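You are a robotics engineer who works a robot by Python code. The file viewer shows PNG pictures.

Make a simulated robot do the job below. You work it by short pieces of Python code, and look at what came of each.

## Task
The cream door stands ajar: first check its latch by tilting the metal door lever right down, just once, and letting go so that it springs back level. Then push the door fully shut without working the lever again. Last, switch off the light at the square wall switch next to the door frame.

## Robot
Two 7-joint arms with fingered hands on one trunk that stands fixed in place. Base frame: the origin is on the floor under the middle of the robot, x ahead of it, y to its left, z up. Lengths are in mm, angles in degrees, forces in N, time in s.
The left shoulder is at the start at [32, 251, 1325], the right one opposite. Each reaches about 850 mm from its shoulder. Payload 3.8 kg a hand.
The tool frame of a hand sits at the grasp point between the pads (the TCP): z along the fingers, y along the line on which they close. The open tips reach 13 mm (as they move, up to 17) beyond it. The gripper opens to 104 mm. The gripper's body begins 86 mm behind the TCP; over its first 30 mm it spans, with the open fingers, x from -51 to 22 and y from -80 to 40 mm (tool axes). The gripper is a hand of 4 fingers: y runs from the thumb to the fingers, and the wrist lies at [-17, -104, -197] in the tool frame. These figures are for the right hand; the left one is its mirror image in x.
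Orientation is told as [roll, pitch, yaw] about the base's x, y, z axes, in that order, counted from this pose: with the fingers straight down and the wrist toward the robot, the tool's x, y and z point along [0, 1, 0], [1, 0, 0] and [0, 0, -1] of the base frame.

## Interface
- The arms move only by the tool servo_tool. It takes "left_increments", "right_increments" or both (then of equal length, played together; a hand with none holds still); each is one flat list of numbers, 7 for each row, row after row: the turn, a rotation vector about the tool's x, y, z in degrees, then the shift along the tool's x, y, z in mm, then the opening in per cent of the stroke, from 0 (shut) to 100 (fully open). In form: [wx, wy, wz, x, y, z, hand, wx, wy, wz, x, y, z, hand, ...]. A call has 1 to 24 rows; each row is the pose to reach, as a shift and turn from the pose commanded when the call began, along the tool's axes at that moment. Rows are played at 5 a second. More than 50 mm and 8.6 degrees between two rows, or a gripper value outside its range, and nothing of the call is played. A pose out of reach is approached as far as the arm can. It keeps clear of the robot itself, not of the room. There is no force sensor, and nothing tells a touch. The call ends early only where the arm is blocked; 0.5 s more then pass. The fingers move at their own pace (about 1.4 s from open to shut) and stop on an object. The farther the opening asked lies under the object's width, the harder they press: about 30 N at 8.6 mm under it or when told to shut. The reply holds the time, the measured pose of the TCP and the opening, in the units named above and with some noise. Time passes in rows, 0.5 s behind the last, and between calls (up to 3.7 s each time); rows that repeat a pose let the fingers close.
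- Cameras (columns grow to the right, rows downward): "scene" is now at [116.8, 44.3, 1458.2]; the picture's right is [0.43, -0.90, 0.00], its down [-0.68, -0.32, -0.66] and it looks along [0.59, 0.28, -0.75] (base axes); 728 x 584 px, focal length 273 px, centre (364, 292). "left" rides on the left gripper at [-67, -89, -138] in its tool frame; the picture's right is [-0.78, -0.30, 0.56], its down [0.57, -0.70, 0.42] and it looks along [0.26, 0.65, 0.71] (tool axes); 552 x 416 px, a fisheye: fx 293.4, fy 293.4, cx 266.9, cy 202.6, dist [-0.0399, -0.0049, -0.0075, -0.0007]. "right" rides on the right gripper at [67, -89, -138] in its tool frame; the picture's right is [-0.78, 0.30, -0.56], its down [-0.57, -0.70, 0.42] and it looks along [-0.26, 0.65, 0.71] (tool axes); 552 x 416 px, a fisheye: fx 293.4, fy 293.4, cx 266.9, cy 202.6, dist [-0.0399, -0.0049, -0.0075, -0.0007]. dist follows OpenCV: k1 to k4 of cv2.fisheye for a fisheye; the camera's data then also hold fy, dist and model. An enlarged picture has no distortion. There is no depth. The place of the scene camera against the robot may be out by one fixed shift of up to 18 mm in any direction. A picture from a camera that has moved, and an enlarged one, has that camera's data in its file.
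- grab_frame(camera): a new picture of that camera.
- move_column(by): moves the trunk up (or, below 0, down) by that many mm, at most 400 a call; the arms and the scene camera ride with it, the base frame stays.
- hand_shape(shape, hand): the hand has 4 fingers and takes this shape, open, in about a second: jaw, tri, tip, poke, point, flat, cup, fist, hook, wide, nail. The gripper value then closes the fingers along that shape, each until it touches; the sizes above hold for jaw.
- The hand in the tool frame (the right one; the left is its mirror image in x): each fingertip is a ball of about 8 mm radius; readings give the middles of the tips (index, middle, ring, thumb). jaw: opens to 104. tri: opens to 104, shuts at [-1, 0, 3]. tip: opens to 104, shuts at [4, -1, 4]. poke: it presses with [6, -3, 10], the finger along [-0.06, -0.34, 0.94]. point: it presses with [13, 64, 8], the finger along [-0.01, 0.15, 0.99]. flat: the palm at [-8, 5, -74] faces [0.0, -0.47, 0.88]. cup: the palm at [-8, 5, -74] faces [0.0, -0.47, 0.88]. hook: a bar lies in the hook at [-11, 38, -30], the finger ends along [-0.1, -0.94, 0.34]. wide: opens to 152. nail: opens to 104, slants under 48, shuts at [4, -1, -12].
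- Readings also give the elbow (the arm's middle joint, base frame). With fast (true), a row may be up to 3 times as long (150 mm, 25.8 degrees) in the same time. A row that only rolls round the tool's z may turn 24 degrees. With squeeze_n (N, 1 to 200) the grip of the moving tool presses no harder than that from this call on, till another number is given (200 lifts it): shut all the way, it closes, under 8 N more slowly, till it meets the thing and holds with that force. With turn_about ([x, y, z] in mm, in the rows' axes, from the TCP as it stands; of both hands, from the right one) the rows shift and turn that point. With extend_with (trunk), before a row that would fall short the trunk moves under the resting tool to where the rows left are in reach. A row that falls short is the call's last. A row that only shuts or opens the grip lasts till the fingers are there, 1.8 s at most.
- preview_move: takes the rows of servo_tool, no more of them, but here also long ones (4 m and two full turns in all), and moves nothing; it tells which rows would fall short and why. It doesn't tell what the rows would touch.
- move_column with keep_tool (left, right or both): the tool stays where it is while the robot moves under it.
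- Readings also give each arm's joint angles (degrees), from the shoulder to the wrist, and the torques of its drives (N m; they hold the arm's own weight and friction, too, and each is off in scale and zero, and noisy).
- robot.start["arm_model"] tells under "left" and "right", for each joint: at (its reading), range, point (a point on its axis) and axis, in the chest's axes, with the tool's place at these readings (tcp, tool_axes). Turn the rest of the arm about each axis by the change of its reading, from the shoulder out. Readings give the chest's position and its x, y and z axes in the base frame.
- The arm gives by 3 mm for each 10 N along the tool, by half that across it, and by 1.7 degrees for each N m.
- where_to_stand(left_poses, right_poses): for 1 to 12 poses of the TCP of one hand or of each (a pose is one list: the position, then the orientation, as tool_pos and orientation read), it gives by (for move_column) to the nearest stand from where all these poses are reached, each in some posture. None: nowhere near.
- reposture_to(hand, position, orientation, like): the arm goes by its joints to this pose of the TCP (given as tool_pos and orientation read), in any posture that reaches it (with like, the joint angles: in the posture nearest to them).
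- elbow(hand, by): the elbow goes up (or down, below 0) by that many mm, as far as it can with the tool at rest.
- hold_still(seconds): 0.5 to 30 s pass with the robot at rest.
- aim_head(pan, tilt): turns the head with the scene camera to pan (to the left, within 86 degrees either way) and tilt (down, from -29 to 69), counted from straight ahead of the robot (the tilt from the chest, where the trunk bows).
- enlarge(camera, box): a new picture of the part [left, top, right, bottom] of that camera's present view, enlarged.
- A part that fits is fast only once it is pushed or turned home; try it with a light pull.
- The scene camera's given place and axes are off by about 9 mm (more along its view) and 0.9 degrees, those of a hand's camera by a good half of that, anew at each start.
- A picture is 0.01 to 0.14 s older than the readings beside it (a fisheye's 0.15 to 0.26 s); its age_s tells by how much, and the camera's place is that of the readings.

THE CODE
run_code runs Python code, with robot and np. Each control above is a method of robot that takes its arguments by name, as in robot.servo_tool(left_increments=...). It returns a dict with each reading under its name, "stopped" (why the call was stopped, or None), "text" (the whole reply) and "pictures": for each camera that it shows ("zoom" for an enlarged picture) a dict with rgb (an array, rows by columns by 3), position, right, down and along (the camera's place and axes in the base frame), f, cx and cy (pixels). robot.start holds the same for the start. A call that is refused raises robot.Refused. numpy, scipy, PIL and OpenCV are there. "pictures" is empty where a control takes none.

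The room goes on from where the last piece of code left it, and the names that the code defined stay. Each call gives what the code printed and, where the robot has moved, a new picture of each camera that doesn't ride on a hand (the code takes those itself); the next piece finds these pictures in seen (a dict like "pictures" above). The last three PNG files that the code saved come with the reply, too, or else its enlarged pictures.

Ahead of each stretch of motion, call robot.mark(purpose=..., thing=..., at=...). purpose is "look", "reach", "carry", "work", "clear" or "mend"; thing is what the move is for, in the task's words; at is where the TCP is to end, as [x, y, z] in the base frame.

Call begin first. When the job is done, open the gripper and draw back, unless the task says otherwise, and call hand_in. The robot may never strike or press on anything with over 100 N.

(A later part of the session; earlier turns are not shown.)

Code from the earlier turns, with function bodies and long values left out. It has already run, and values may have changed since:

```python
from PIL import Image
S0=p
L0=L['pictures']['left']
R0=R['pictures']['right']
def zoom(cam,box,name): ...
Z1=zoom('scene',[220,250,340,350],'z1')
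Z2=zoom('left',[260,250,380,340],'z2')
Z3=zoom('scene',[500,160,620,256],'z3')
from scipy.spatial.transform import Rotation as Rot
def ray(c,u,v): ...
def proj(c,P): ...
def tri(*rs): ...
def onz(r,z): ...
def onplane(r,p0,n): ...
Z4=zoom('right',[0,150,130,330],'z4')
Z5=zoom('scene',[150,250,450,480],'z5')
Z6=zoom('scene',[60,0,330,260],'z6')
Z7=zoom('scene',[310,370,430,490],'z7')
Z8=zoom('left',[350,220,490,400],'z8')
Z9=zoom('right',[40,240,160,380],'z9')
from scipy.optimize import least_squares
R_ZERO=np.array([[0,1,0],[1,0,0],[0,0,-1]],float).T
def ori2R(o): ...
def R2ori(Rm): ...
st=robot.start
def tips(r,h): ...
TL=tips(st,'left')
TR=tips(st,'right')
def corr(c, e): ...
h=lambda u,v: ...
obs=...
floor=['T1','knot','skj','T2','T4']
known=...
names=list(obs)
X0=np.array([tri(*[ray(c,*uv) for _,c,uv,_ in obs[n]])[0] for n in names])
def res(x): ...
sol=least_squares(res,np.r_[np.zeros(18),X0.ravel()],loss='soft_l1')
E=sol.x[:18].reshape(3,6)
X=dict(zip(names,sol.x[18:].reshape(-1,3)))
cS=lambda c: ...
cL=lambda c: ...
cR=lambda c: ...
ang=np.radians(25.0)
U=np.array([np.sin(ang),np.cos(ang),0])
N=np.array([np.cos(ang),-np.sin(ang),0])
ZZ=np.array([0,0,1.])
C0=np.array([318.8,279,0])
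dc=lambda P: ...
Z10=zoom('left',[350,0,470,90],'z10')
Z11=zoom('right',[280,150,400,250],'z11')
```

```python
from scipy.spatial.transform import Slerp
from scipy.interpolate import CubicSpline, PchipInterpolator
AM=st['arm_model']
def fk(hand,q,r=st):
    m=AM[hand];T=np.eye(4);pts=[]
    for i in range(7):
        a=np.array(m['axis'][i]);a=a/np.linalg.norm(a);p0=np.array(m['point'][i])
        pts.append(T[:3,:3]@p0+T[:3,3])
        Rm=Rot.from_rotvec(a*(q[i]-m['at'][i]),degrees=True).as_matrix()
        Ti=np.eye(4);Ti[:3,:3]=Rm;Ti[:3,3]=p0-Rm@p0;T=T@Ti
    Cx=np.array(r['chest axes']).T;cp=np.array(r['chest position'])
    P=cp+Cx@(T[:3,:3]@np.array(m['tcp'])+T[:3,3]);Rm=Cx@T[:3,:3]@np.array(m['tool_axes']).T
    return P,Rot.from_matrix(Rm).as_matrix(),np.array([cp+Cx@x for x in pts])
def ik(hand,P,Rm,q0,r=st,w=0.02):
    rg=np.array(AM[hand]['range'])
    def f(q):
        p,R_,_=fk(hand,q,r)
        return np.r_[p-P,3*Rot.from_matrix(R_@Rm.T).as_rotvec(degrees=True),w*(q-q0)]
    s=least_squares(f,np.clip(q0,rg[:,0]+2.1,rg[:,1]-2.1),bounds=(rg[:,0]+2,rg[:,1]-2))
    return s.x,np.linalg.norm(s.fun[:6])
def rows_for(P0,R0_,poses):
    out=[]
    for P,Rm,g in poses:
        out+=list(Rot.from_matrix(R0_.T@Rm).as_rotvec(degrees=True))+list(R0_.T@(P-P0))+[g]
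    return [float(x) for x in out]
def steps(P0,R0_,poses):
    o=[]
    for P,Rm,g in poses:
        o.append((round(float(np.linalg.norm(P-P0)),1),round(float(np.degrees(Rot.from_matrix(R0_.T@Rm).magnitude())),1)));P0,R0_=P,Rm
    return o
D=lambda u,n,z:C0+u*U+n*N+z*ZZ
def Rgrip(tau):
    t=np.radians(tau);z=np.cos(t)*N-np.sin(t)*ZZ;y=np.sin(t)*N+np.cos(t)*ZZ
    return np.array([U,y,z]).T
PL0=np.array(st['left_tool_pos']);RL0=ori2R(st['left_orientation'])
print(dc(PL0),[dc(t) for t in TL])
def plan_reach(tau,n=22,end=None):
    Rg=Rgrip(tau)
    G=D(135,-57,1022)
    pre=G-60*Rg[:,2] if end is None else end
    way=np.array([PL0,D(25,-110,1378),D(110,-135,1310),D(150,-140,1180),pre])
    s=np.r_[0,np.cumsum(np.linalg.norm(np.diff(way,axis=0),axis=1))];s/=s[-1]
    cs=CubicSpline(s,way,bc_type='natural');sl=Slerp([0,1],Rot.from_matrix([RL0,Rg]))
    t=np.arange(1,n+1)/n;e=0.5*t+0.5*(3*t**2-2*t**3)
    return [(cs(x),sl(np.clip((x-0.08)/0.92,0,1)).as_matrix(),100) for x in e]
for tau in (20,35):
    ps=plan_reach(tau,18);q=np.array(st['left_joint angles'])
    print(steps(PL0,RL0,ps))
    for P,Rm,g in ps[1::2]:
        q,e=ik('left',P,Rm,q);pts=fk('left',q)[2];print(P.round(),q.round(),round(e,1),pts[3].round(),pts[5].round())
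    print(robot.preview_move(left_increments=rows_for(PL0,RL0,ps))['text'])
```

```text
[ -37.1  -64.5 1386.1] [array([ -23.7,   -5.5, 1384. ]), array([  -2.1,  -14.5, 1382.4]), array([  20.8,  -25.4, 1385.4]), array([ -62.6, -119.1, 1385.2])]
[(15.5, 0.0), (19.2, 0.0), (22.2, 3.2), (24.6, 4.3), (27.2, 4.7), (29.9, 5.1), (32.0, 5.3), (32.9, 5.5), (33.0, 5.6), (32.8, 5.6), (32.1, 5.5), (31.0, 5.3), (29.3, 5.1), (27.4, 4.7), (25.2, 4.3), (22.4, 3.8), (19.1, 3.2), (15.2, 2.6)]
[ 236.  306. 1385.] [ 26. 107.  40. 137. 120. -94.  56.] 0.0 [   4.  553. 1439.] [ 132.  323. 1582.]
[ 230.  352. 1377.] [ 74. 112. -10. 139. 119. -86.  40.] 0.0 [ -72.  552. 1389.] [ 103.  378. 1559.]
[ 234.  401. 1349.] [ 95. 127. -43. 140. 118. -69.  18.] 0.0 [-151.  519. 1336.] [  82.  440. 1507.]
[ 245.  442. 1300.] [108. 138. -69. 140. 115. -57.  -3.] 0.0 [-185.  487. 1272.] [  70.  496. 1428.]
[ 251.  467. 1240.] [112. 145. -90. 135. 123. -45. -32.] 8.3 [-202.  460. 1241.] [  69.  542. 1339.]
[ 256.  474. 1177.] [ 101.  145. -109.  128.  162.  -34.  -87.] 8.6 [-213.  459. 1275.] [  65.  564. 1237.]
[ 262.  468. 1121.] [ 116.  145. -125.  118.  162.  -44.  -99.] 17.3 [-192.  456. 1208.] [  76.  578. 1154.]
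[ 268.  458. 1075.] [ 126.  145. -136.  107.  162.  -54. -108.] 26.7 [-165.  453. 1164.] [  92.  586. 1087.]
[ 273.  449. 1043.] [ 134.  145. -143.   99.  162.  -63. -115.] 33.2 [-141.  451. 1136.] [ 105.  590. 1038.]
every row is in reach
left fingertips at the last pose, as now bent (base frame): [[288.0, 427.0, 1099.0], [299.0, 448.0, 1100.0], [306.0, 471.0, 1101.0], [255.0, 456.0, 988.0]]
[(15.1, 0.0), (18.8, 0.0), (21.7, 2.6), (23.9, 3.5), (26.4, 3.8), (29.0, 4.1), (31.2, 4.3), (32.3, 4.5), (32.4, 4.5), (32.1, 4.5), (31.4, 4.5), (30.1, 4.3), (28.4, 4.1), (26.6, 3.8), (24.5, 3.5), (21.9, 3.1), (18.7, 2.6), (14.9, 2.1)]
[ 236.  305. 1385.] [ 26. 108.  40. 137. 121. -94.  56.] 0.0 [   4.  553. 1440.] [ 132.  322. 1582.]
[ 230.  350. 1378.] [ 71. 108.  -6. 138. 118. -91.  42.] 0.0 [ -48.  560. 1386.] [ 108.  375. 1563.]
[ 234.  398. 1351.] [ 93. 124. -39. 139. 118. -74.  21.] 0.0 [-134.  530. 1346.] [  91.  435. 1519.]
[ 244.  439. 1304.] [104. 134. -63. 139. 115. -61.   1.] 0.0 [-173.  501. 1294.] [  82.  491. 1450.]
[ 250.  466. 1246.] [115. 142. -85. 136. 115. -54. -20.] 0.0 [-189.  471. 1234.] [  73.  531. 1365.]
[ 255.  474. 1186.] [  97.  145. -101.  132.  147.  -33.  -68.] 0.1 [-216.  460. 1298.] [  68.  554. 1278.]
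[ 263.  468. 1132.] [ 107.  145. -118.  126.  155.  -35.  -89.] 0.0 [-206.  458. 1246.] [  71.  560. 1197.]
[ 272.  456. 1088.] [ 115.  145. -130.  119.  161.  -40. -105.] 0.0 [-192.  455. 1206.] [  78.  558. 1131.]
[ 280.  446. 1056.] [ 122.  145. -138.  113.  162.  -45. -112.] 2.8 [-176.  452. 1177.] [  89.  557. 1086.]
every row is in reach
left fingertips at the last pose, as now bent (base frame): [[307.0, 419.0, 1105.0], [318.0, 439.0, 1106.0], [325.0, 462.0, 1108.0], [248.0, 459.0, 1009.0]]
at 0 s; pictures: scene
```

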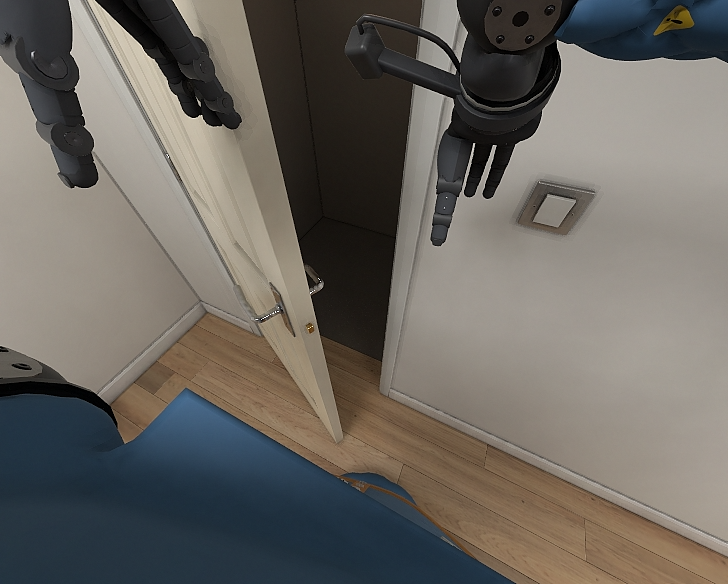

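```python
def turn(P,Rm,a,piv):
    Q=Rot.from_rotvec(-N*a,degrees=True).as_matrix()
    return piv+Q@(P-piv),Q@Rm
PIV=D(63.5,-57,1022)
rng=np.random.default_rng(0)
rg=np.array(AM['left']['range'])
for tau in (30,):
  for a in (0,45):
    P,Rm=turn(D(135,-57,1022),Rgrip(tau),a,PIV);S=[]
    for k in range(40):
        q,e=ik('left',P,Rm,rng.uniform(rg[:,0],rg[:,1]),w=0.002)
        if e<1:S.append(np.r_[q,fk('left',q)[2][3]])
    S=np.array(S);print(tau,a);print(S[np.argsort(S[:,1])].round())
for tau in (20,30,40):
    ps=plan_reach(tau,14);Rg=Rgrip(tau);G=D(135,-57,1022)
    ps+=[(G,Rg,50)]+[(*turn(G,Rg,a,PIV),0) for a in (15,30,45,55)]+[(G,Rg,100),(G-60*Rg[:,2],Rg,100),(D(110,-60,1150),Rg,0),(np.array([640,320,1150.]),Rot.from_euler('z',25,degrees=True).as_matrix()@Rg,0)]
    r=robot.preview_move(left_increments=rows_for(PL0,RL0,ps));print(r.keys(),r['text'])
```

```text
30 0
[[  17.   -8.   87.  106.   85. -113.  -78.  119.  236. 1014.]
 [  17.   -8.   87.  106.  -95.  113.  102.  119.  236. 1014.]
 [  17.   -8.   87.  106.  -95.  113.  102.  119.  236. 1014.]
 [  17.   -8.   87.  106.  -95.  113.  102.  119.  236. 1014.]
 [   8.   -7.   79.  106.   92. -103.  -77.   74.  242. 1004.]
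 [   8.   -7.   78.  106.   92. -102.  -77.   70.  243. 1004.]
 [   6.   -6.   76.  106.   94. -100.  -78.   60.  245. 1003.]
 [  -6.   -2.   65.  106.  -77.   87.  100.   -2.  267. 1003.]
 [ -24.   10.   48.  106.  -59.   66.   92.  -86.  327. 1032.]
 [ -29.   15.   43.  106.  -52.   60.   87. -107.  353. 1050.]
 [ -32.   18.   41.  106.  133.  -56.  -96. -117.  369. 1062.]
 [ -44.   33.   30.  106.  -20.   45.   62. -138.  439. 1122.]
 [ -49.   41.   26.  106.   -3.   43.   48. -134.  473. 1156.]
 [ -56.   51.   21.  106. -162.  -45. -149. -117.  510. 1198.]
 [ -56.   51.   21.  106. -162.  -45. -149. -117.  510. 1198.]
 [ -61.   60.   18.  106. -147.  -49. -161.  -92.  536. 1230.]
 [ -63.   63.   17.  106.   37.   51.   16.  -84.  542. 1239.]
 [ -64.   65.   17.  106.   40.   52.   14.  -77.  546. 1245.]
 [ 142.   85.  145.  106.   71.   79.   -6.   55.  574. 1317.]
 [ 168.   87.  121.  106.   69.   76.   -5.   43.  575. 1313.]
 [  20.   93.  -90.  106.   68.   75.   -5.   35.  575. 1311.]
 [  12.   93.  -82.  106.   68.   75.   -5.   37.  575. 1311.]
 [  40.   93. -109.  106.   67.   74.   -4.   31.  575. 1309.]
 [  72.   94. -138.  106.   65.   72.   -3.   20.  574. 1305.]
 [  79.   95. -145.  106.   64.   71.   -3.   15.  574. 1303.]]
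30 45
[[  11.  -10.   85.   97.   84. -105.  -46.   87.  222. 1008.]
 [   2.   -9.   75.   97.  -88.   95.  134.   42.  230. 1002.]
 [  -8.   -5.   62.   97.  102.  -83.  -47.  -13.  252. 1004.]
 [ -13.   -2.   57.   97.  107.  -77.  -49.  -35.  265. 1008.]
 [ -24.    7.   44.   97.  122.  -63.  -55.  -87.  311. 1029.]
 [ -25.    8.   43.   97.  123.  -62.  -56.  -91.  316. 1032.]
 [ -33.   19.   31.   97.  143.  -51.  -69. -121.  372. 1066.]
 [ -35.   22.   28.   97.  -32.   49.  107. -125.  387. 1075.]
 [ -36.   23.   28.   97.  -30.   48.  106. -126.  391. 1078.]
 [ -40.   32.   20.   97.  -12.   44.   92. -128.  433. 1109.]
 [ -42.   36.   17.   97.   -4.   44.   87. -125.  448. 1120.]
 [ -43.   39.   15.   97.    1.   44.   82. -123.  458. 1129.]
 [ -45.   45.   10.   97.   14.   45.   72. -112.  483. 1149.]
 [ -45.   47.    9.   97. -162.  -45. -111. -108.  490. 1156.]
 [ -45.   47.    9.   97. -162.  -45. -111. -108.  490. 1156.]
 [ -37.   74.  -26.   97. -120.  -64. -139.  -11.  558. 1230.]
 [  62.   77. -145.   97.  -99.  -87. -147.   97.  562. 1260.]
 [  62.   77. -145.   97.  -99.  -87. -147.   97.  562. 1260.]
 [ -26.   78.  -41.   97.   65.   69.   39.   10.  563. 1239.]
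 [  55.   79. -136.   97. -101.  -84. -147.   85.  564. 1258.]
 [ -16.   80.  -53.   97.   67.   71.   37.   23.  565. 1243.]
 [  46.   80. -125.   97.   77.   82.   34.   74.  565. 1256.]
 [  46.   80. -125.   97.   77.   82.   34.   74.  565. 1256.]
 [ -10.   81.  -61.   97.   69.   73.   37.   29.  565. 1245.]
 [  38.   81. -116.   97. -104.  -80. -146.   66.  565. 1255.]
 [  38.   81. -115.   97.   76.   80.   34.   66.  565. 1255.]
 [  35.   81. -112.   97.   75.   80.   34.   64.  566. 1254.]
 [  31.   81. -107.   97.   75.   79.   35.   60.  566. 1254.]
 [   3.   81.  -75.   97.   71.   75.   36.   39.  566. 1248.]
 [  11.   82.  -84.   97.   72.   76.   36.   45.  566. 1250.]
 [ 168.  100.  122.   97.   68.   72.   37.   27.  565. 1245.]
 [ 150.  103.  145.   97.   63.   67.   39.    3.  562. 1236.]
 [ 149.  103.  145.   97.   63.   67.   39.    3.  561. 1236.]]
dict_keys(['stopped', 'text', 'every row is in reach', 'left fingertips at the last pose, as now bent (base frame)', 'pictures']) every row is in reach
left fingertips at the last pose, as now bent (base frame): [[662.0, 307.0, 1207.0], [663.0, 330.0, 1208.0], [660.0, 354.0, 1209.0], [620.0, 319.0, 1096.0]]
dict_keys(['stopped', 'text', 'every row is in reach', 'left fingertips at the last pose, as now bent (base frame)', 'pictures']) every row is in reach
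left fingertips at the last pose, as now bent (base frame): [[671.0, 307.0, 1202.0], [673.0, 330.0, 1203.0], [669.0, 354.0, 1205.0], [610.0, 319.0, 1100.0]]
dict_keys(['stopped', 'text', 'every row is in reach', 'left fingertips at the last pose, as now bent (base frame)', 'pictures']) every row is in reach
left fingertips at the last pose, as now bent (base frame): [[679.0, 307.0, 1196.0], [681.0, 330.0, 1196.0], [678.0, 354.0, 1199.0], [601.0, 319.0, 1106.0]]
at 0 s; pictures: scene
```

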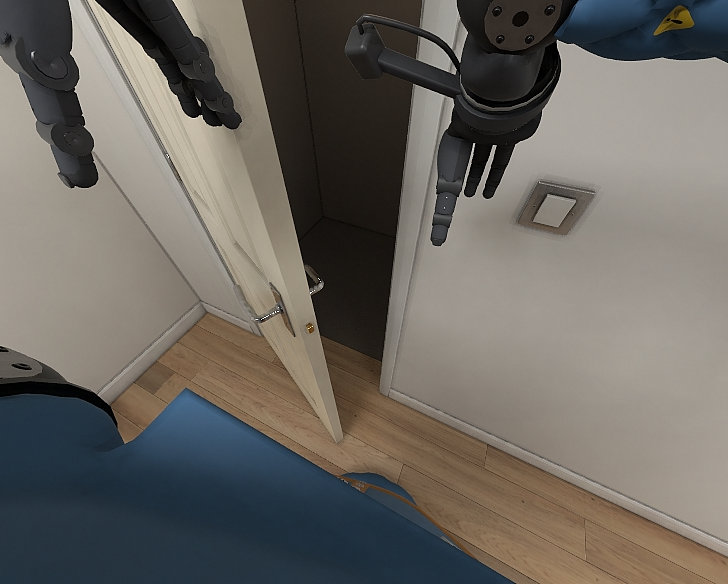

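```python
q0=np.array(st['left_joint angles'])
Rg=Rgrip(30);G=D(135,-57,1022);pre=G-55*Rg[:,2]
q1,e=ik('left',pre,Rg,np.array([-36,22,38,110,145,-52,-105.]));print(q1,e)
for t in np.linspace(0,1,11):
    P,Rm,pts=fk('left',q0+(q1-q0)*t);print(dc(P),R2ori(Rm).round(),pts[3].round(),pts[5].round())
hp=np.array([[x,y,z] for x in (-25,51) for y,z in ((75,0),(70,12),(-69,12),(50,-86),(-80,-86))]+[[-67,-89,-138],[-90,-89,-138],[17,-104,-197]])
ps=plan_reach(30,18,pre)
for P,Rm,g in [(PL0,RL0,0)]+ps:
    W=P+hp@Rm.T;print(dc(P),'max n',max(dc(w)[1] for w in W))
```

```text
[ -43.838   22.738   44.034  109.1    146.486  -55.147 -101.774] 0.001185286374237207
[ -39.3  -67.3 1388.9] [-0. -0.  0.] [  -5.  532. 1483.] [ 137.  289. 1585.]
[ -39.   -56.4 1375.2] [ -6.   3. -17.] [  25.  554. 1440.] [ 172.  331. 1574.]
[ -33.   -45.6 1361.5] [-13.  -0. -32.] [  44.  568. 1389.] [ 206.  374. 1549.]
[ -21.6  -34.5 1345.4] [-18.  -8. -43.] [  52.  574. 1335.] [ 236.  417. 1511.]
[  -5.   -23.8 1325. ] [-20. -19. -50.] [  48.  572. 1280.] [ 258.  458. 1460.]
[  16.2  -15.1 1298.7] [-20. -31. -53.] [  31.  560. 1228.] [ 269.  495. 1398.]
[  41.2  -10.9 1264.9] [-19. -42. -52.] [   4.  541. 1183.] [ 265.  526. 1328.]
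[  68.5  -14.1 1222.7] [-16. -52. -47.] [ -32.  514. 1146.] [ 245.  549. 1254.]
[  95.9  -28.5 1171.7] [-12. -58. -41.] [ -74.  480. 1121.] [ 207.  562. 1182.]
[ 119.6  -57.7 1113. ] [ -7. -61. -32.] [-118.  440. 1108.] [ 154.  564. 1114.]
[ 135.  -104.6 1049.5] [  0. -60. -25.] [-161.  395. 1107.] [  86.  555. 1057.]
[ -37.1  -64.5 1386.1] max n 14.1
[ -25.3  -74.3 1385.9] max n 4.3
[ -10.5  -86.2 1385.1] max n -7.7
[   7.1  -99.1 1382.8] max n -20.5
[  27.4 -111.3 1377.1] max n -32.9
[  49.9 -120.9 1366.2] max n -43.1
[  73.4 -127.7 1349.6] max n -51.0
[  95.9 -132.4 1327.8] max n -57.4
[ 115.4 -136.1 1301.8] max n -63.0
[ 130.4 -139.4 1272.9] max n -68.0
[ 140.9 -141.6 1242.2] max n -72.5
[ 147.3 -142.  1211. ] max n -75.6
[ 150.  -140.1 1180.6] max n -76.6
[ 149.8 -135.6 1152.1] max n -75.4
[ 147.7 -129.4 1125.8] max n -72.5
[ 144.5 -122.5 1102.1] max n -68.9
[ 141.  -115.7 1081.2] max n -65.2
[ 137.7 -109.6 1063.6] max n -61.9
[ 135.  -104.6 1049.5] max n -59.2
at 0 s; pictures: none, as the robot has not moved
```

```python
def plan_reach2(n=18):
    way=np.array([PL0,D(-12,-96,1384),D(85,-122,1315),D(138,-122,1175),pre])
    s=np.r_[0,np.cumsum(np.linalg.norm(np.diff(way,axis=0),axis=1))];s/=s[-1]
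    cs=CubicSpline(s,way,bc_type='natural')
    t=np.arange(1,n+1)/n;e=0.5*t+0.5*(3*t**2-2*t**3);out=[]
    for x in e:
        k=np.clip((x-0.05)/0.95,0,1)
        yaw=-25*min(1,1-(1-k)**2.5)-8*np.sin(np.pi*k)
        out.append((cs(x),ori2R([0,-60*k,yaw]),100-30*k))
    return out
ps=plan_reach2()
print(steps(PL0,RL0,ps))
print([max(dc(w)[1] for w in P+hp@Rm.T) for P,Rm,g in ps])
rows=rows_for(PL0,RL0,ps)
pv=robot.preview_move(left_increments=rows);print(pv['text'])
def show(r,hand):
    print('stopped',r['stopped'],'clock',r['clock'])
    for k in ('tool_pos','orientation','finger_gap','fingertips','joint angles','joint torques','elbow'): print(k,r[hand+'_'+k])
    print('chest',r['chest position'])
if 'every row is in reach' in pv['text']:
    robot.mark(purpose='reach',thing='metal door lever',at=[float(x) for x in G])
    r1=robot.servo_tool(left_increments=rows);show(r1,'left');print(pre,R2ori(Rg))
    L1=robot.grab_frame(camera='left')['pictures']['left']
    Image.fromarray(L1['rgb']).resize((1104,832),Image.LANCZOS).save('left1.png')
```

```text
[(14.6, 0.1), (17.7, 2.5), (19.9, 5.1), (22.7, 5.5), (26.4, 5.7), (29.8, 5.7), (31.7, 5.5), (31.7, 5.3), (31.1, 4.9), (30.6, 4.6), (29.9, 4.4), (28.9, 4.2), (27.5, 4.0), (25.8, 3.8), (23.7, 3.6), (21.0, 3.2), (17.9, 2.8), (14.3, 2.2)]
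[np.float64(2.1), np.float64(-11.4), np.float64(-24.3), np.float64(-34.6), np.float64(-41.9), np.float64(-46.8), np.float64(-50.4), np.float64(-53.2), np.float64(-53.5), np.float64(-54.6), np.float64(-56.0), np.float64(-57.3), np.float64(-58.0), np.float64(-58.4), np.float64(-58.6), np.float64(-58.8), np.float64(-59.0), np.float64(-59.2)]
every row is in reach
left fingertips at the last pose, as now bent (base frame): [[304.0, 420.0, 1101.0], [315.0, 440.0, 1102.0], [322.0, 463.0, 1104.0], [254.0, 457.0, 999.0]]
stopped None clock 4.8
tool_pos [281.0, 445.8, 1052.3]
orientation [0.1, -60.1, -24.9]
finger_gap 72.2
fingertips [[-10.6, 43.9, 4.2], [11.6, 44.1, 3.7], [33.3, 43.3, -0.1], [0.2, -45.2, 2.9]]
joint angles [-7.1, -0.8, 73.1, 110.1, 106.9, -93.1, -73.0]
joint torques [1.06, 4.47, 1.53, 5.48, 0.76, 0.48, 0.0]
elbow [-10.7, 275.3, 1002.9]
chest [13.2, 2.1, 1324.8]
[ 281.025  445.571 1049.5  ] [  0. -60. -25.]
at 5 s; pictures: scene, left1.png
```

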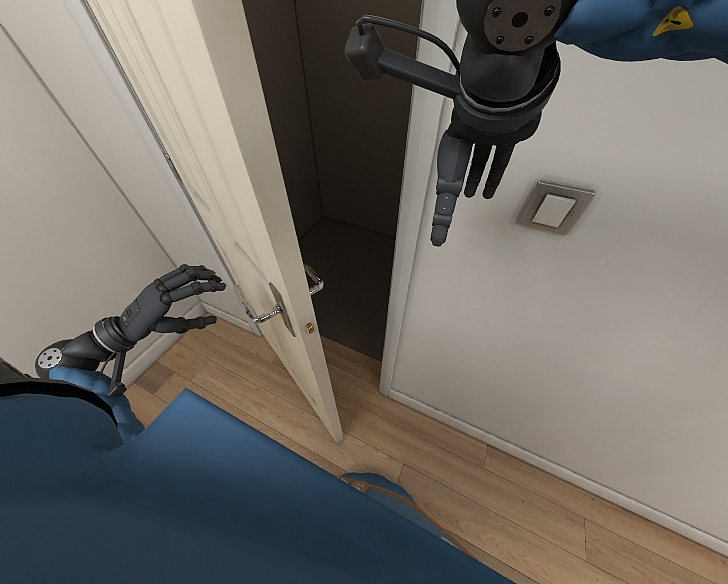

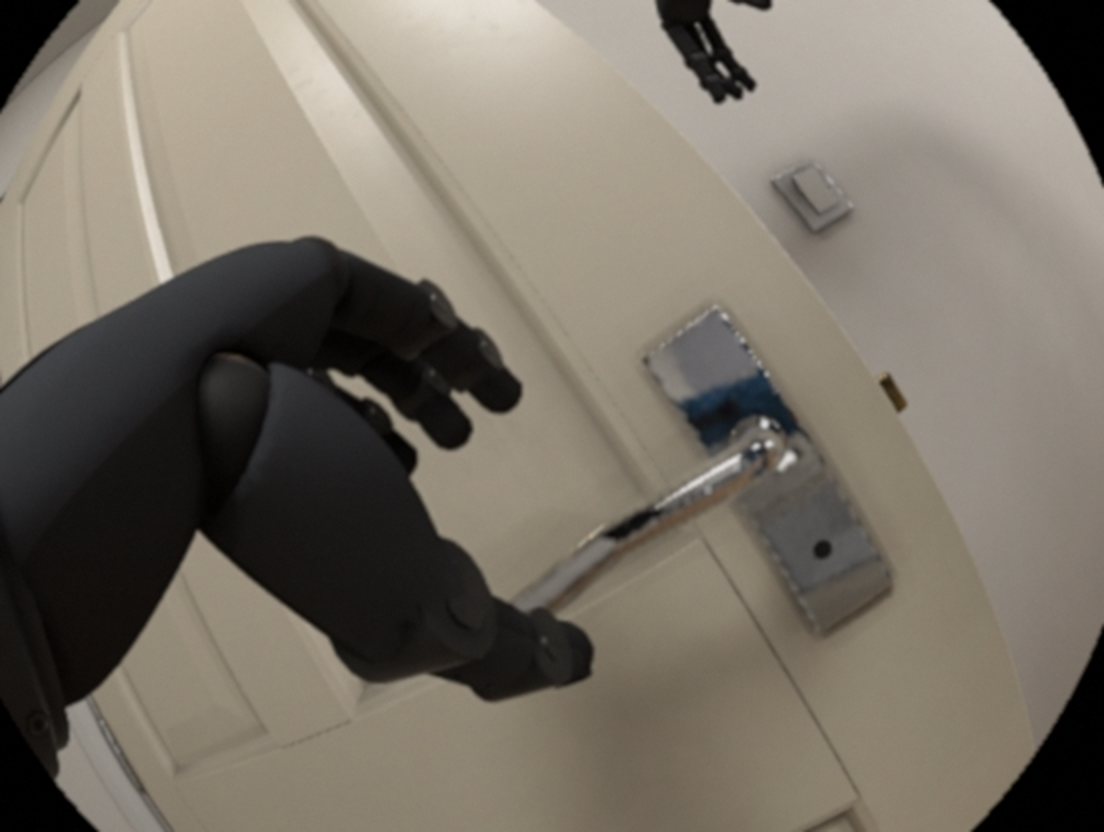

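```python
Z13=zoom('left',[300,140,470,330],'z13')
Z14=zoom('left',[375,65,440,130],'z14')
Z15=zoom('scene',[160,240,340,360],'z15')
for n in ['ptn','ptf','pbn','key','elb','latch']: print(n,proj(cL(Z13),X[n]).round(1),proj(cS(Z15),X[n]).round(1))
print([proj(cS(Z15),t).round() for t in tips(r1,'left')])
```

```text
z13 (552, 552, 3) {'position': array([ 103.4,  454.2, 1042.8]), 'right': array([-0.023, -0.844, -0.535]), 'down': array([ 0.256,  0.513, -0.819]), 'along': array([ 0.966, -0.157,  0.204]), 'f': 634.2, 'cx': -63.5, 'cy': 171.3, 'age_s': 0.194}
z14 (552, 552, 3) {'position': array([ 103.4,  454.2, 1042.8]), 'right': array([-0.023, -0.844, -0.535]), 'down': array([ 0.256,  0.513, -0.819]), 'along': array([ 0.966, -0.157,  0.204]), 'f': 1500.7, 'cx': -598.4, 'cy': 933.8, 'age_s': 0.194}
z15 (584, 728, 3) {'position': array([ 116.6,   43.9, 1458.3]), 'right': array([ 0.43 , -0.903,  0.   ]), 'down': array([-0.68 , -0.324, -0.658]), 'along': array([ 0.594,  0.283, -0.753]), 'f': 1104.0, 'cx': 825.1, 'cy': 259.6, 'age_s': 0.066}
ptn [146.1  65.9] [482.8 271.9]
ptf [ 61.1 126.2] [442.3 222.6]
pbn [407.1 407.1] [544.5 440.6]
key [290.4 351.1] [510.3 386.2]
elb [189.3 229.4] [387.1 371.9]
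latch [379.6 156.1] [606.1 405.4]
[array([244., 236.]), array([225., 208.]), array([199., 185.]), array([207., 368.])]
at 5 s; pictures: z13.png, z14.png, z15.png
```

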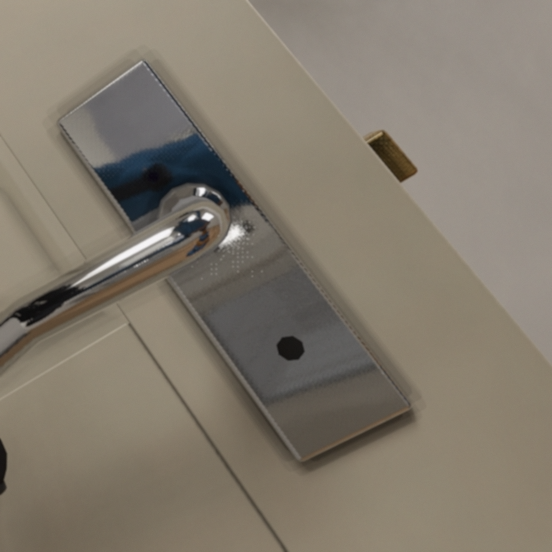

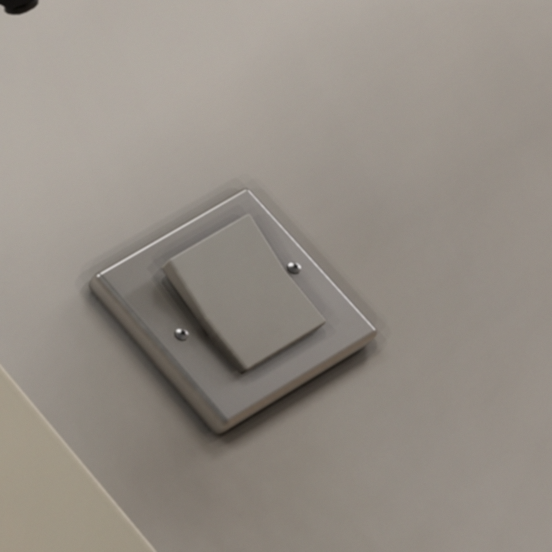

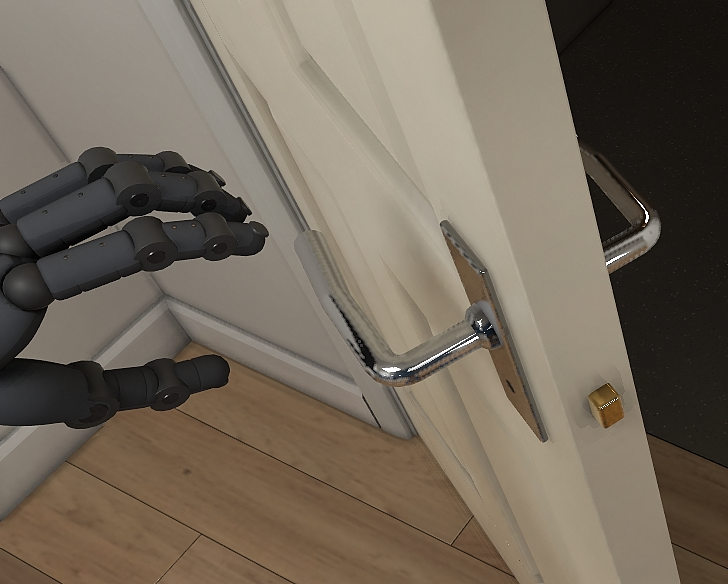

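```python
obs['ptn'].append((1,Z13,(144,62),2));obs['ptf'].append((1,Z13,(60,124),2));obs['pbn'].append((1,Z13,(410,407),2));obs['key'].append((1,Z13,(290,348),1.5));obs['elb'].append((1,Z13,(197,224),7))
obs['sL']=[(0,Z3,(207,281),1.5),(1,Z14,(181,334),2),(2,Z11,(266,239),3)]
obs['sR']=[(0,Z3,(440,332),1.5),(1,Z14,(294,268),2),(1,Z10,(184,259),1.5)]
obs['rTL']=[(0,Z3,(287,222),3),(1,Z14,(171,262),3)]
obs['rTR']=[(0,Z3,(459,258),3),(1,Z14,(249,214),3)]
obs['rBL']=[(0,Z3,(198,373),3),(1,Z14,(246,368),3)]
obs['rBR']=[(0,Z3,(353,409),3),(1,Z14,(325,321),3)]
T1_=tips(r1,'left')
known+=[(0,Z15,(247,239),T1_[0],4),(0,Z15,(211,372),T1_[3],4)]
names=list(obs)
X0=np.array([tri(*[ray(c,*uv) for _,c,uv,_ in obs[n]])[0] for n in names])
sol=least_squares(res,np.r_[E.ravel(),X0.ravel()],loss='soft_l1')
E=sol.x[:18].reshape(3,6);X=dict(zip(names,sol.x[18:].reshape(-1,3)))
print(E,sol.cost,np.abs(sol.fun).max())
for n in names: print(n,X[n].round(1),dc(X[n]))
print('lever in S',[dc(onz(ray(cS(Z1),*uv),1023)) for uv in [(108,212),(130,262),(150,310),(185,365),(215,402),(260,400),(300,377),(345,352)]])
print('lever side',[dc(onplane(ray(cL(Z13),*uv),D(0,-58,0),N)) for uv in [(200,220),(150,252),(100,281),(50,309),(5,342),(90,262),(110,300)]],[dc(onplane(ray(cL(L1),*h(*uv)),D(0,-55,0),N)) for uv in [(560,580),(530,605)]])
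print('rose',[dc(onplane(ray(cL(Z13),*uv),D(0,-10,0),N)) for uv in [(194,183),(159,215),(229,217)]])
```

```text
[[  2.307  -1.225 -13.037  -0.746  -0.134  -0.024]
 [  6.058   2.376   8.575  -0.036   0.301   0.069]
 [  4.351   5.06   -1.084   0.029  -0.021   0.38 ]] 12.595270696963512 2.1437546448268527
T1 [380.4 -32.6   0. ] [-256.4  187.5    0. ]
knot [470.8 262.5   0. ] [ 49.3 144.7   0. ]
skj [632.7 147.3  -0.1] [ 13.2 340.1  -0.1]
dbf [318.  281.8   7.5] [ 2.2 -1.9  7.5]
dbb [353.1 265.5   7.5] [ 2.3 36.8  7.5]
T2 [ 625.8 -365.7    0. ] [-454.5  550.7    0. ]
T4 [ 520.3 -773.3    0. ] [-868.5  627.3    0. ]
latch [ 334.6  267.1 1004.1] [  -4.1   19.3 1004.1]
ptn [ 335.1  320.7 1079.7] [  44.6   -2.9 1079.7]
ptf [ 351.7  356.6 1079.7] [  84.2   -3.  1079.7]
pbn [334.9 320.9 931.5] [ 44.8  -3.1 931.5]
key [341.  339.8 966.2] [ 64.5  -5.5 966.2]
elb [ 295.3  363.7 1024. ] [  66.8  -57.1 1024. ]
elb2 [ 431.1  299.  1023.9] [  65.6   93.4 1023.9]
sL [ 638.3  -48.8 1193.5] [-162.1  428.1 1193.5]
sR [ 638.5 -111.  1193.6] [-218.4  454.6 1193.6]
rTL [ 629.2  -58.8 1219.8] [-175.   424.  1219.8]
rTR [ 628.3 -101.5 1220.4] [-214.1  441.3 1220.4]
rBL [ 635.   -58.5 1166.2] [-172.2  429.2 1166.2]
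rBR [ 635.3 -101.8 1166.1] [-211.3  447.8 1166.1]
lever in S [array([ 178.3,  -51.8, 1023. ]), array([ 149.7,  -55.3, 1023. ]), array([ 123.8,  -58.9, 1023. ]), array([  93.1,  -59.5, 1023. ]), array([  72. ,  -58.2, 1023. ]), array([  63.1,  -46.1, 1023. ]), array([  63.2,  -31.2, 1023. ]), array([  63. ,  -14.2, 1023. ])]
lever side [array([  63.8,  -58. , 1023.6]), array([  80.9,  -58. , 1023.4]), array([  98.3,  -58. , 1023.9]), array([ 116.4,  -58. , 1024.8]), array([ 134.9,  -58. , 1023.6]), array([  97.5,  -58. , 1030.3]), array([  99.1,  -58. , 1017.6])] [array([ 152.3,  -55. , 1023.5]), array([ 168.6,  -55. , 1020.9])]
rose [array([  57.1,  -10. , 1031.9]), array([  73.8,  -10. , 1029.1]), array([  54.5,  -10. , 1015.3])]
at 5 s; pictures: none, as the robot has not moved
```

```python
PIV=D(64,-57.5,1023.7)
G=D(134,-57.5,1023.7)+2*Rg[:,2]
cur=lambda r,hand:(np.array(r[hand+'_tool_pos']),ori2R(r[hand+'_orientation']))
rr=robot.grab_frame(camera='left');print(rr.keys())
P1,R1=cur(r1,'left');print(fk('left',r1['left_joint angles'],r1)[0],P1)
ps=[(P1+(G-P1)*k,Rg,g) for k,g in ((0.2,66),(0.5,60),(0.78,52),(0.95,44),(1,36),(1,0))]
rows=rows_for(P1,Rg,ps)
robot.mark(purpose='reach',thing='metal door lever',at=[float(x) for x in G])
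r2=robot.servo_tool(left_increments=rows,squeeze_n=25);show(r2,'left');print(G)
Z16=zoom('scene',[200,250,340,360],'z16')
L2=robot.grab_frame(camera='left')['pictures']['left']
Image.fromarray(L2['rgb']).resize((1104,832),Image.LANCZOS).save('left2.png')
```

```text
dict_keys(['stopped', 'text', 'taken', 'pictures'])
[ 278.196  444.403 1054.133] [ 281.   445.8 1052.3]
stopped None clock 7.7
tool_pos [325.0, 422.6, 1022.1]
orientation [0.1, -60.0, -25.2]
finger_gap 7.9
fingertips [[-6.5, 9.2, 3.6], [10.7, 11.4, 2.6], [30.3, 9.9, -0.6], [-0.4, -13.6, 1.9]]
joint angles [-8.6, -1.5, 62.8, 107.1, 104.9, -84.5, -79.9]
joint torques [1.96, 4.12, 1.89, 5.39, 0.71, 0.65, -0.05]
elbow [-11.6, 266.7, 1005.7]
chest [14.5, 1.1, 1323.7]
[ 324.888  424.014 1022.7  ]
z16 (584, 728, 3) {'position': array([ 116.7,   43.5, 1458.3]), 'right': array([ 0.43 , -0.903, -0.   ]), 'down': array([-0.68 , -0.324, -0.658]), 'along': array([ 0.594,  0.283, -0.753]), 'f': 1419.4, 'cx': 852.8, 'cy': 224.4, 'age_s': 0.068}
at 8 s; pictures: scene, z16.png, left2.png
```

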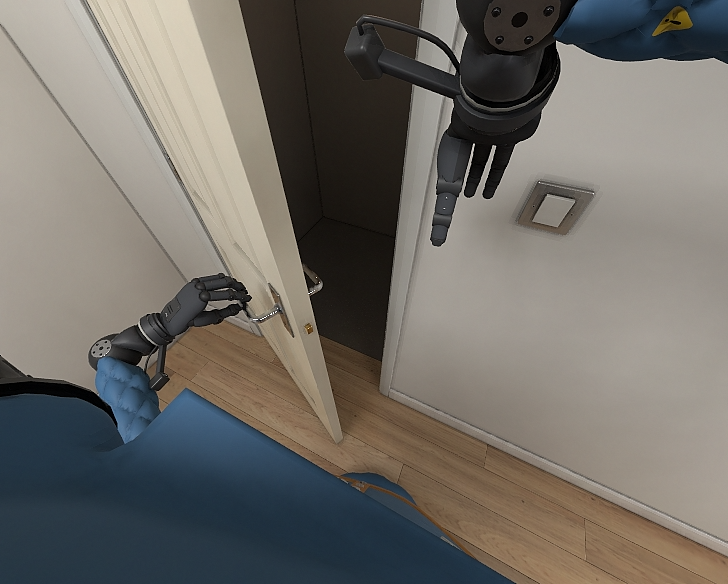

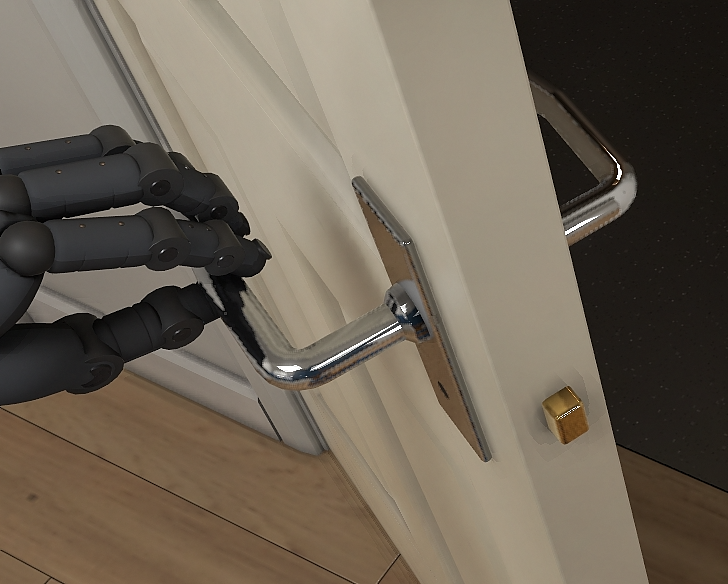

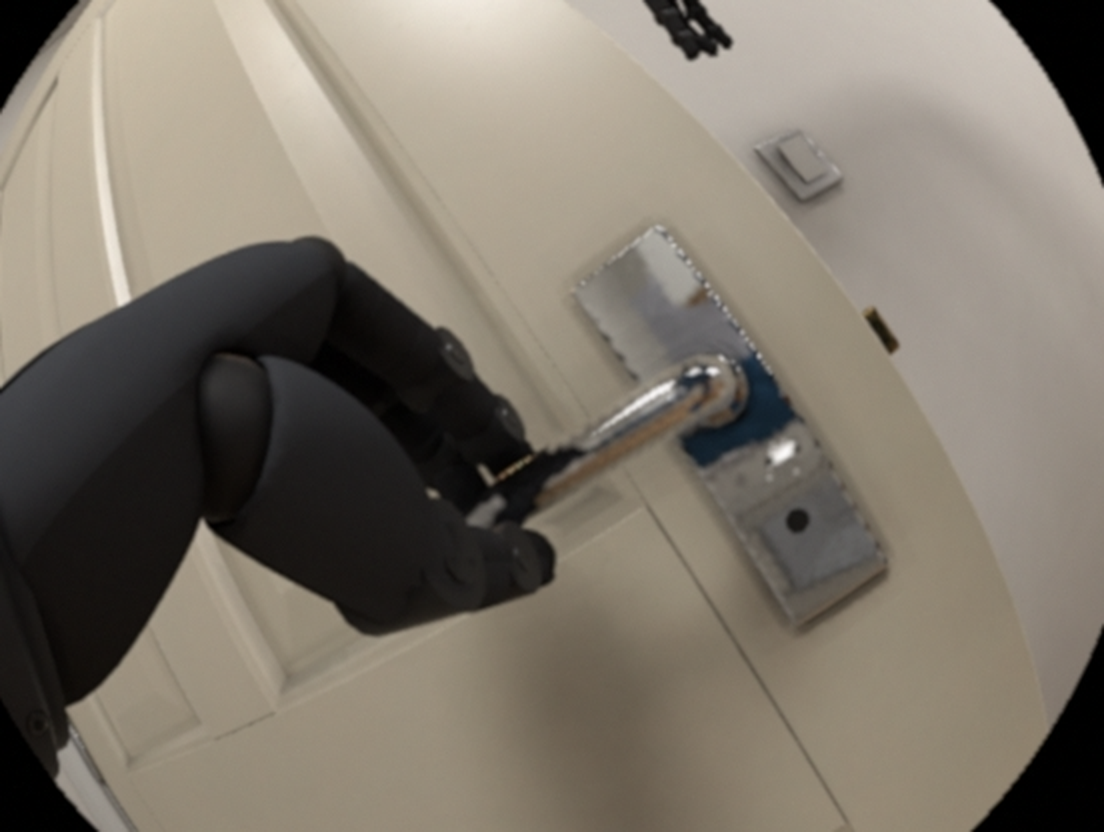

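```python
Pc,Rc=G.copy(),Rg.copy()   # commanded pose
def go(hand,poses,**kw):
    global Pc,Rc
    rows=rows_for(Pc,Rc,poses)
    r=robot.servo_tool(**{hand+'_increments':rows},**kw)
    Pc,Rc=poses[-1][0].copy(),poses[-1][1].copy()
    show(r,hand);print('asked',Pc.round(1),R2ori(Rc).round(1));return r
ps=[(*turn(G,Rg,a,PIV),0) for a in (3,8,14,20,26,30)]
robot.mark(purpose='work',thing='metal door lever',at=[float(x) for x in ps[-1][0]])
r3=go('left',ps)
Z17=zoom('scene',[200,250,340,360],'z17')
L3=robot.grab_frame(camera='left')['pictures']['left']
Image.fromarray(L3['rgb']).resize((1104,832),Image.LANCZOS).save('left3.png')
Z18=zoom('right',[0,150,130,330],'z18')
```

```text
stopped None clock 9.3
tool_pos [320.0, 415.2, 986.4]
orientation [-49.2, -48.5, 16.0]
finger_gap 5.6
fingertips [[-7.2, 8.9, 5.8], [10.7, 11.4, 2.6], [30.3, 9.9, -0.6], [-0.2, -12.7, 2.4]]
joint angles [-12.9, -0.9, 57.8, 100.1, 107.8, -78.0, -59.7]
joint torques [0.96, 3.31, 0.56, 5.18, 0.46, -1.07, -0.02]
elbow [-35.1, 272.3, 1008.4]
chest [14.6, 1.6, 1323.8]
asked [320.7 415.1 987.8] [-49.1 -48.6  15.9]
z17 (584, 728, 3) {'position': array([ 116.8,   44. , 1458.4]), 'right': array([ 0.43 , -0.903,  0.   ]), 'down': array([-0.68 , -0.324, -0.658]), 'along': array([ 0.594,  0.283, -0.753]), 'f': 1419.4, 'cx': 852.8, 'cy': 224.4, 'age_s': 0.08}
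z18 (552, 552, 3) {'position': array([ 338.3,  137.2, 1414.9]), 'right': array([ 0.299, -0.776,  0.556]), 'down': array([-0.703, -0.573, -0.422]), 'along': array([ 0.646, -0.265, -0.716]), 'f': 470.0, 'cx': 792.8, 'cy': 153.6, 'age_s': 0.207}
at 9 s; pictures: scene, z17.png, left3.png, z18.png
```

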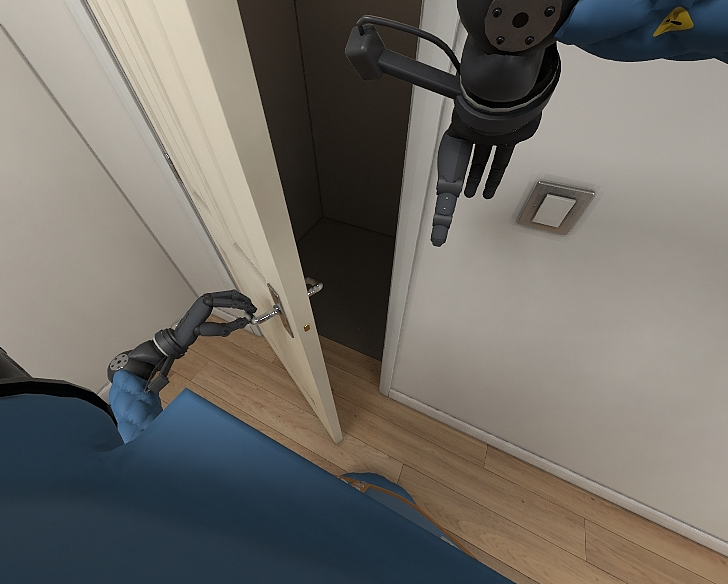

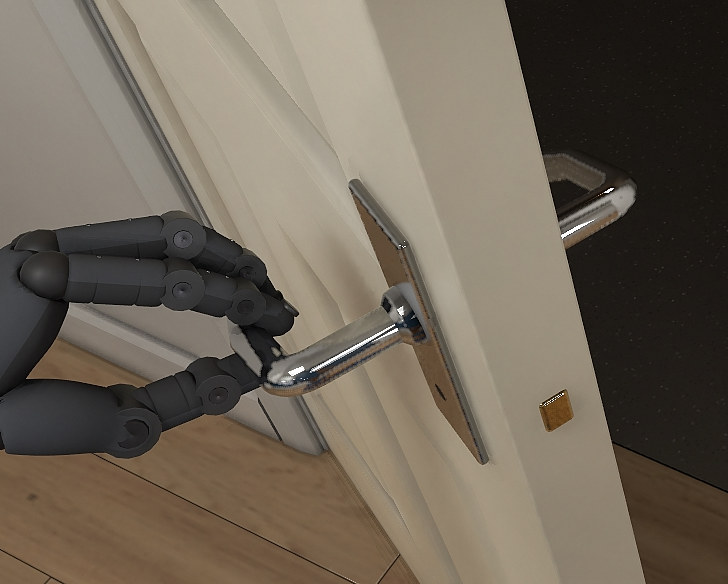

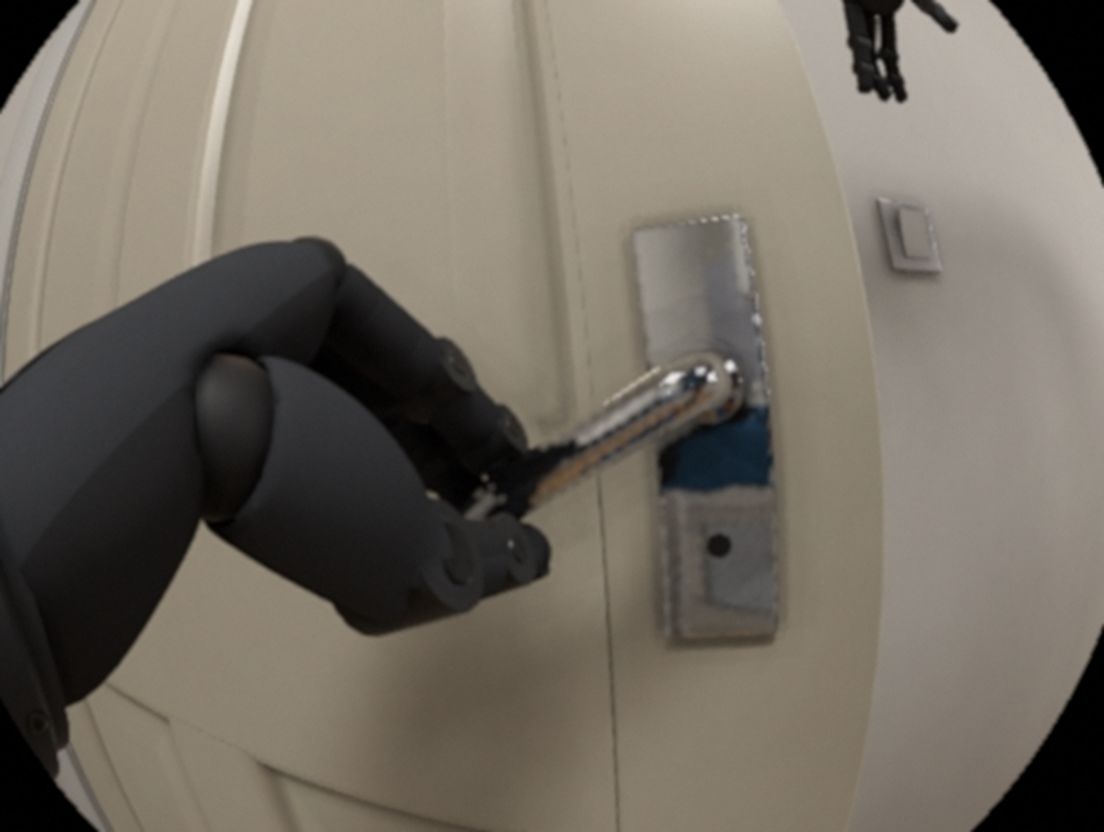

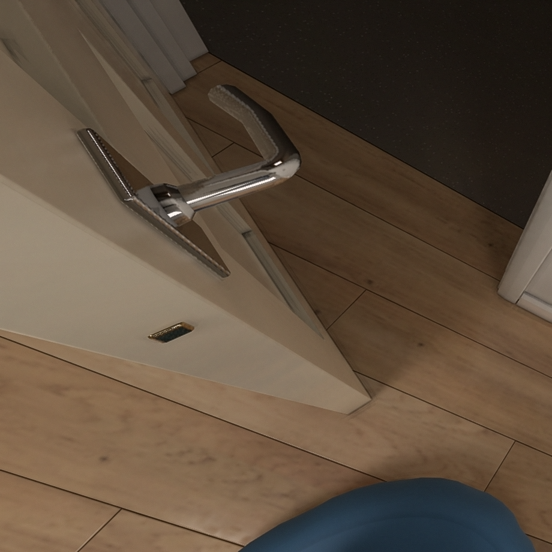

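```python
def far_angle(c,uv,dn=-3.5):
    o,d=ray(cR(c),*uv);best=None
    for a in np.arange(-5,70,0.1):
        P=D(64+113*np.cos(np.radians(a)),88.5+dn,1023.7-113*np.sin(np.radians(a)))
        e=np.linalg.norm(np.cross(P-o,d))
        if best is None or e<best[1]:best=(round(a,1),e)
    return best
print(far_angle(Z4,(187,24),0),far_angle(Z18,(217,93)))
ps=[(*turn(G,Rg,a,PIV),0) for a in (34,38,40)]
robot.mark(purpose='work',thing='metal door lever',at=[float(x) for x in ps[-1][0]])
r4=go('left',ps)
Z19=zoom('scene',[200,250,340,360],'z19')
L4=robot.grab_frame(camera='left')['pictures']['left']
Image.fromarray(L4['rgb']).resize((1104,832),Image.LANCZOS).save('left4.png')
Z20=zoom('right',[0,150,130,330],'z20')
```

```text
(np.float64(0.6), np.float64(0.5833622162545881)) (np.float64(31.6), np.float64(1.337048033062043))
stopped None clock 10.2
tool_pos [317.0, 408.8, 978.2]
orientation [-59.1, -41.7, 22.9]
finger_gap 5.6
fingertips [[-7.2, 8.9, 5.8], [10.7, 11.4, 2.6], [30.8, 11.1, -0.4], [0.7, -13.2, 1.8]]
joint angles [-13.7, -1.5, 56.8, 98.9, 108.0, -76.8, -52.3]
joint torques [-0.46, 2.94, 0.57, 4.34, 0.17, -1.67, 0.02]
elbow [-36.6, 266.4, 1012.5]
chest [13.4, 2.4, 1326.1]
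asked [317.7 408.6 977.9] [-59.2 -41.6  23.1]
z19 (584, 728, 3) {'position': array([ 117. ,   44.5, 1458.4]), 'right': array([ 0.43 , -0.903,  0.   ]), 'down': array([-0.68 , -0.324, -0.658]), 'along': array([ 0.594,  0.283, -0.753]), 'f': 1419.4, 'cx': 852.8, 'cy': 224.4, 'age_s': 0.078}
z20 (552, 552, 3) {'position': array([ 338.4,  137.8, 1414.9]), 'right': array([ 0.298, -0.775,  0.556]), 'down': array([-0.703, -0.573, -0.422]), 'along': array([ 0.646, -0.265, -0.716]), 'f': 470.0, 'cx': 792.8, 'cy': 153.6, 'age_s': 0.205}
at 10 s; pictures: scene, z19.png, left4.png, z20.png
```

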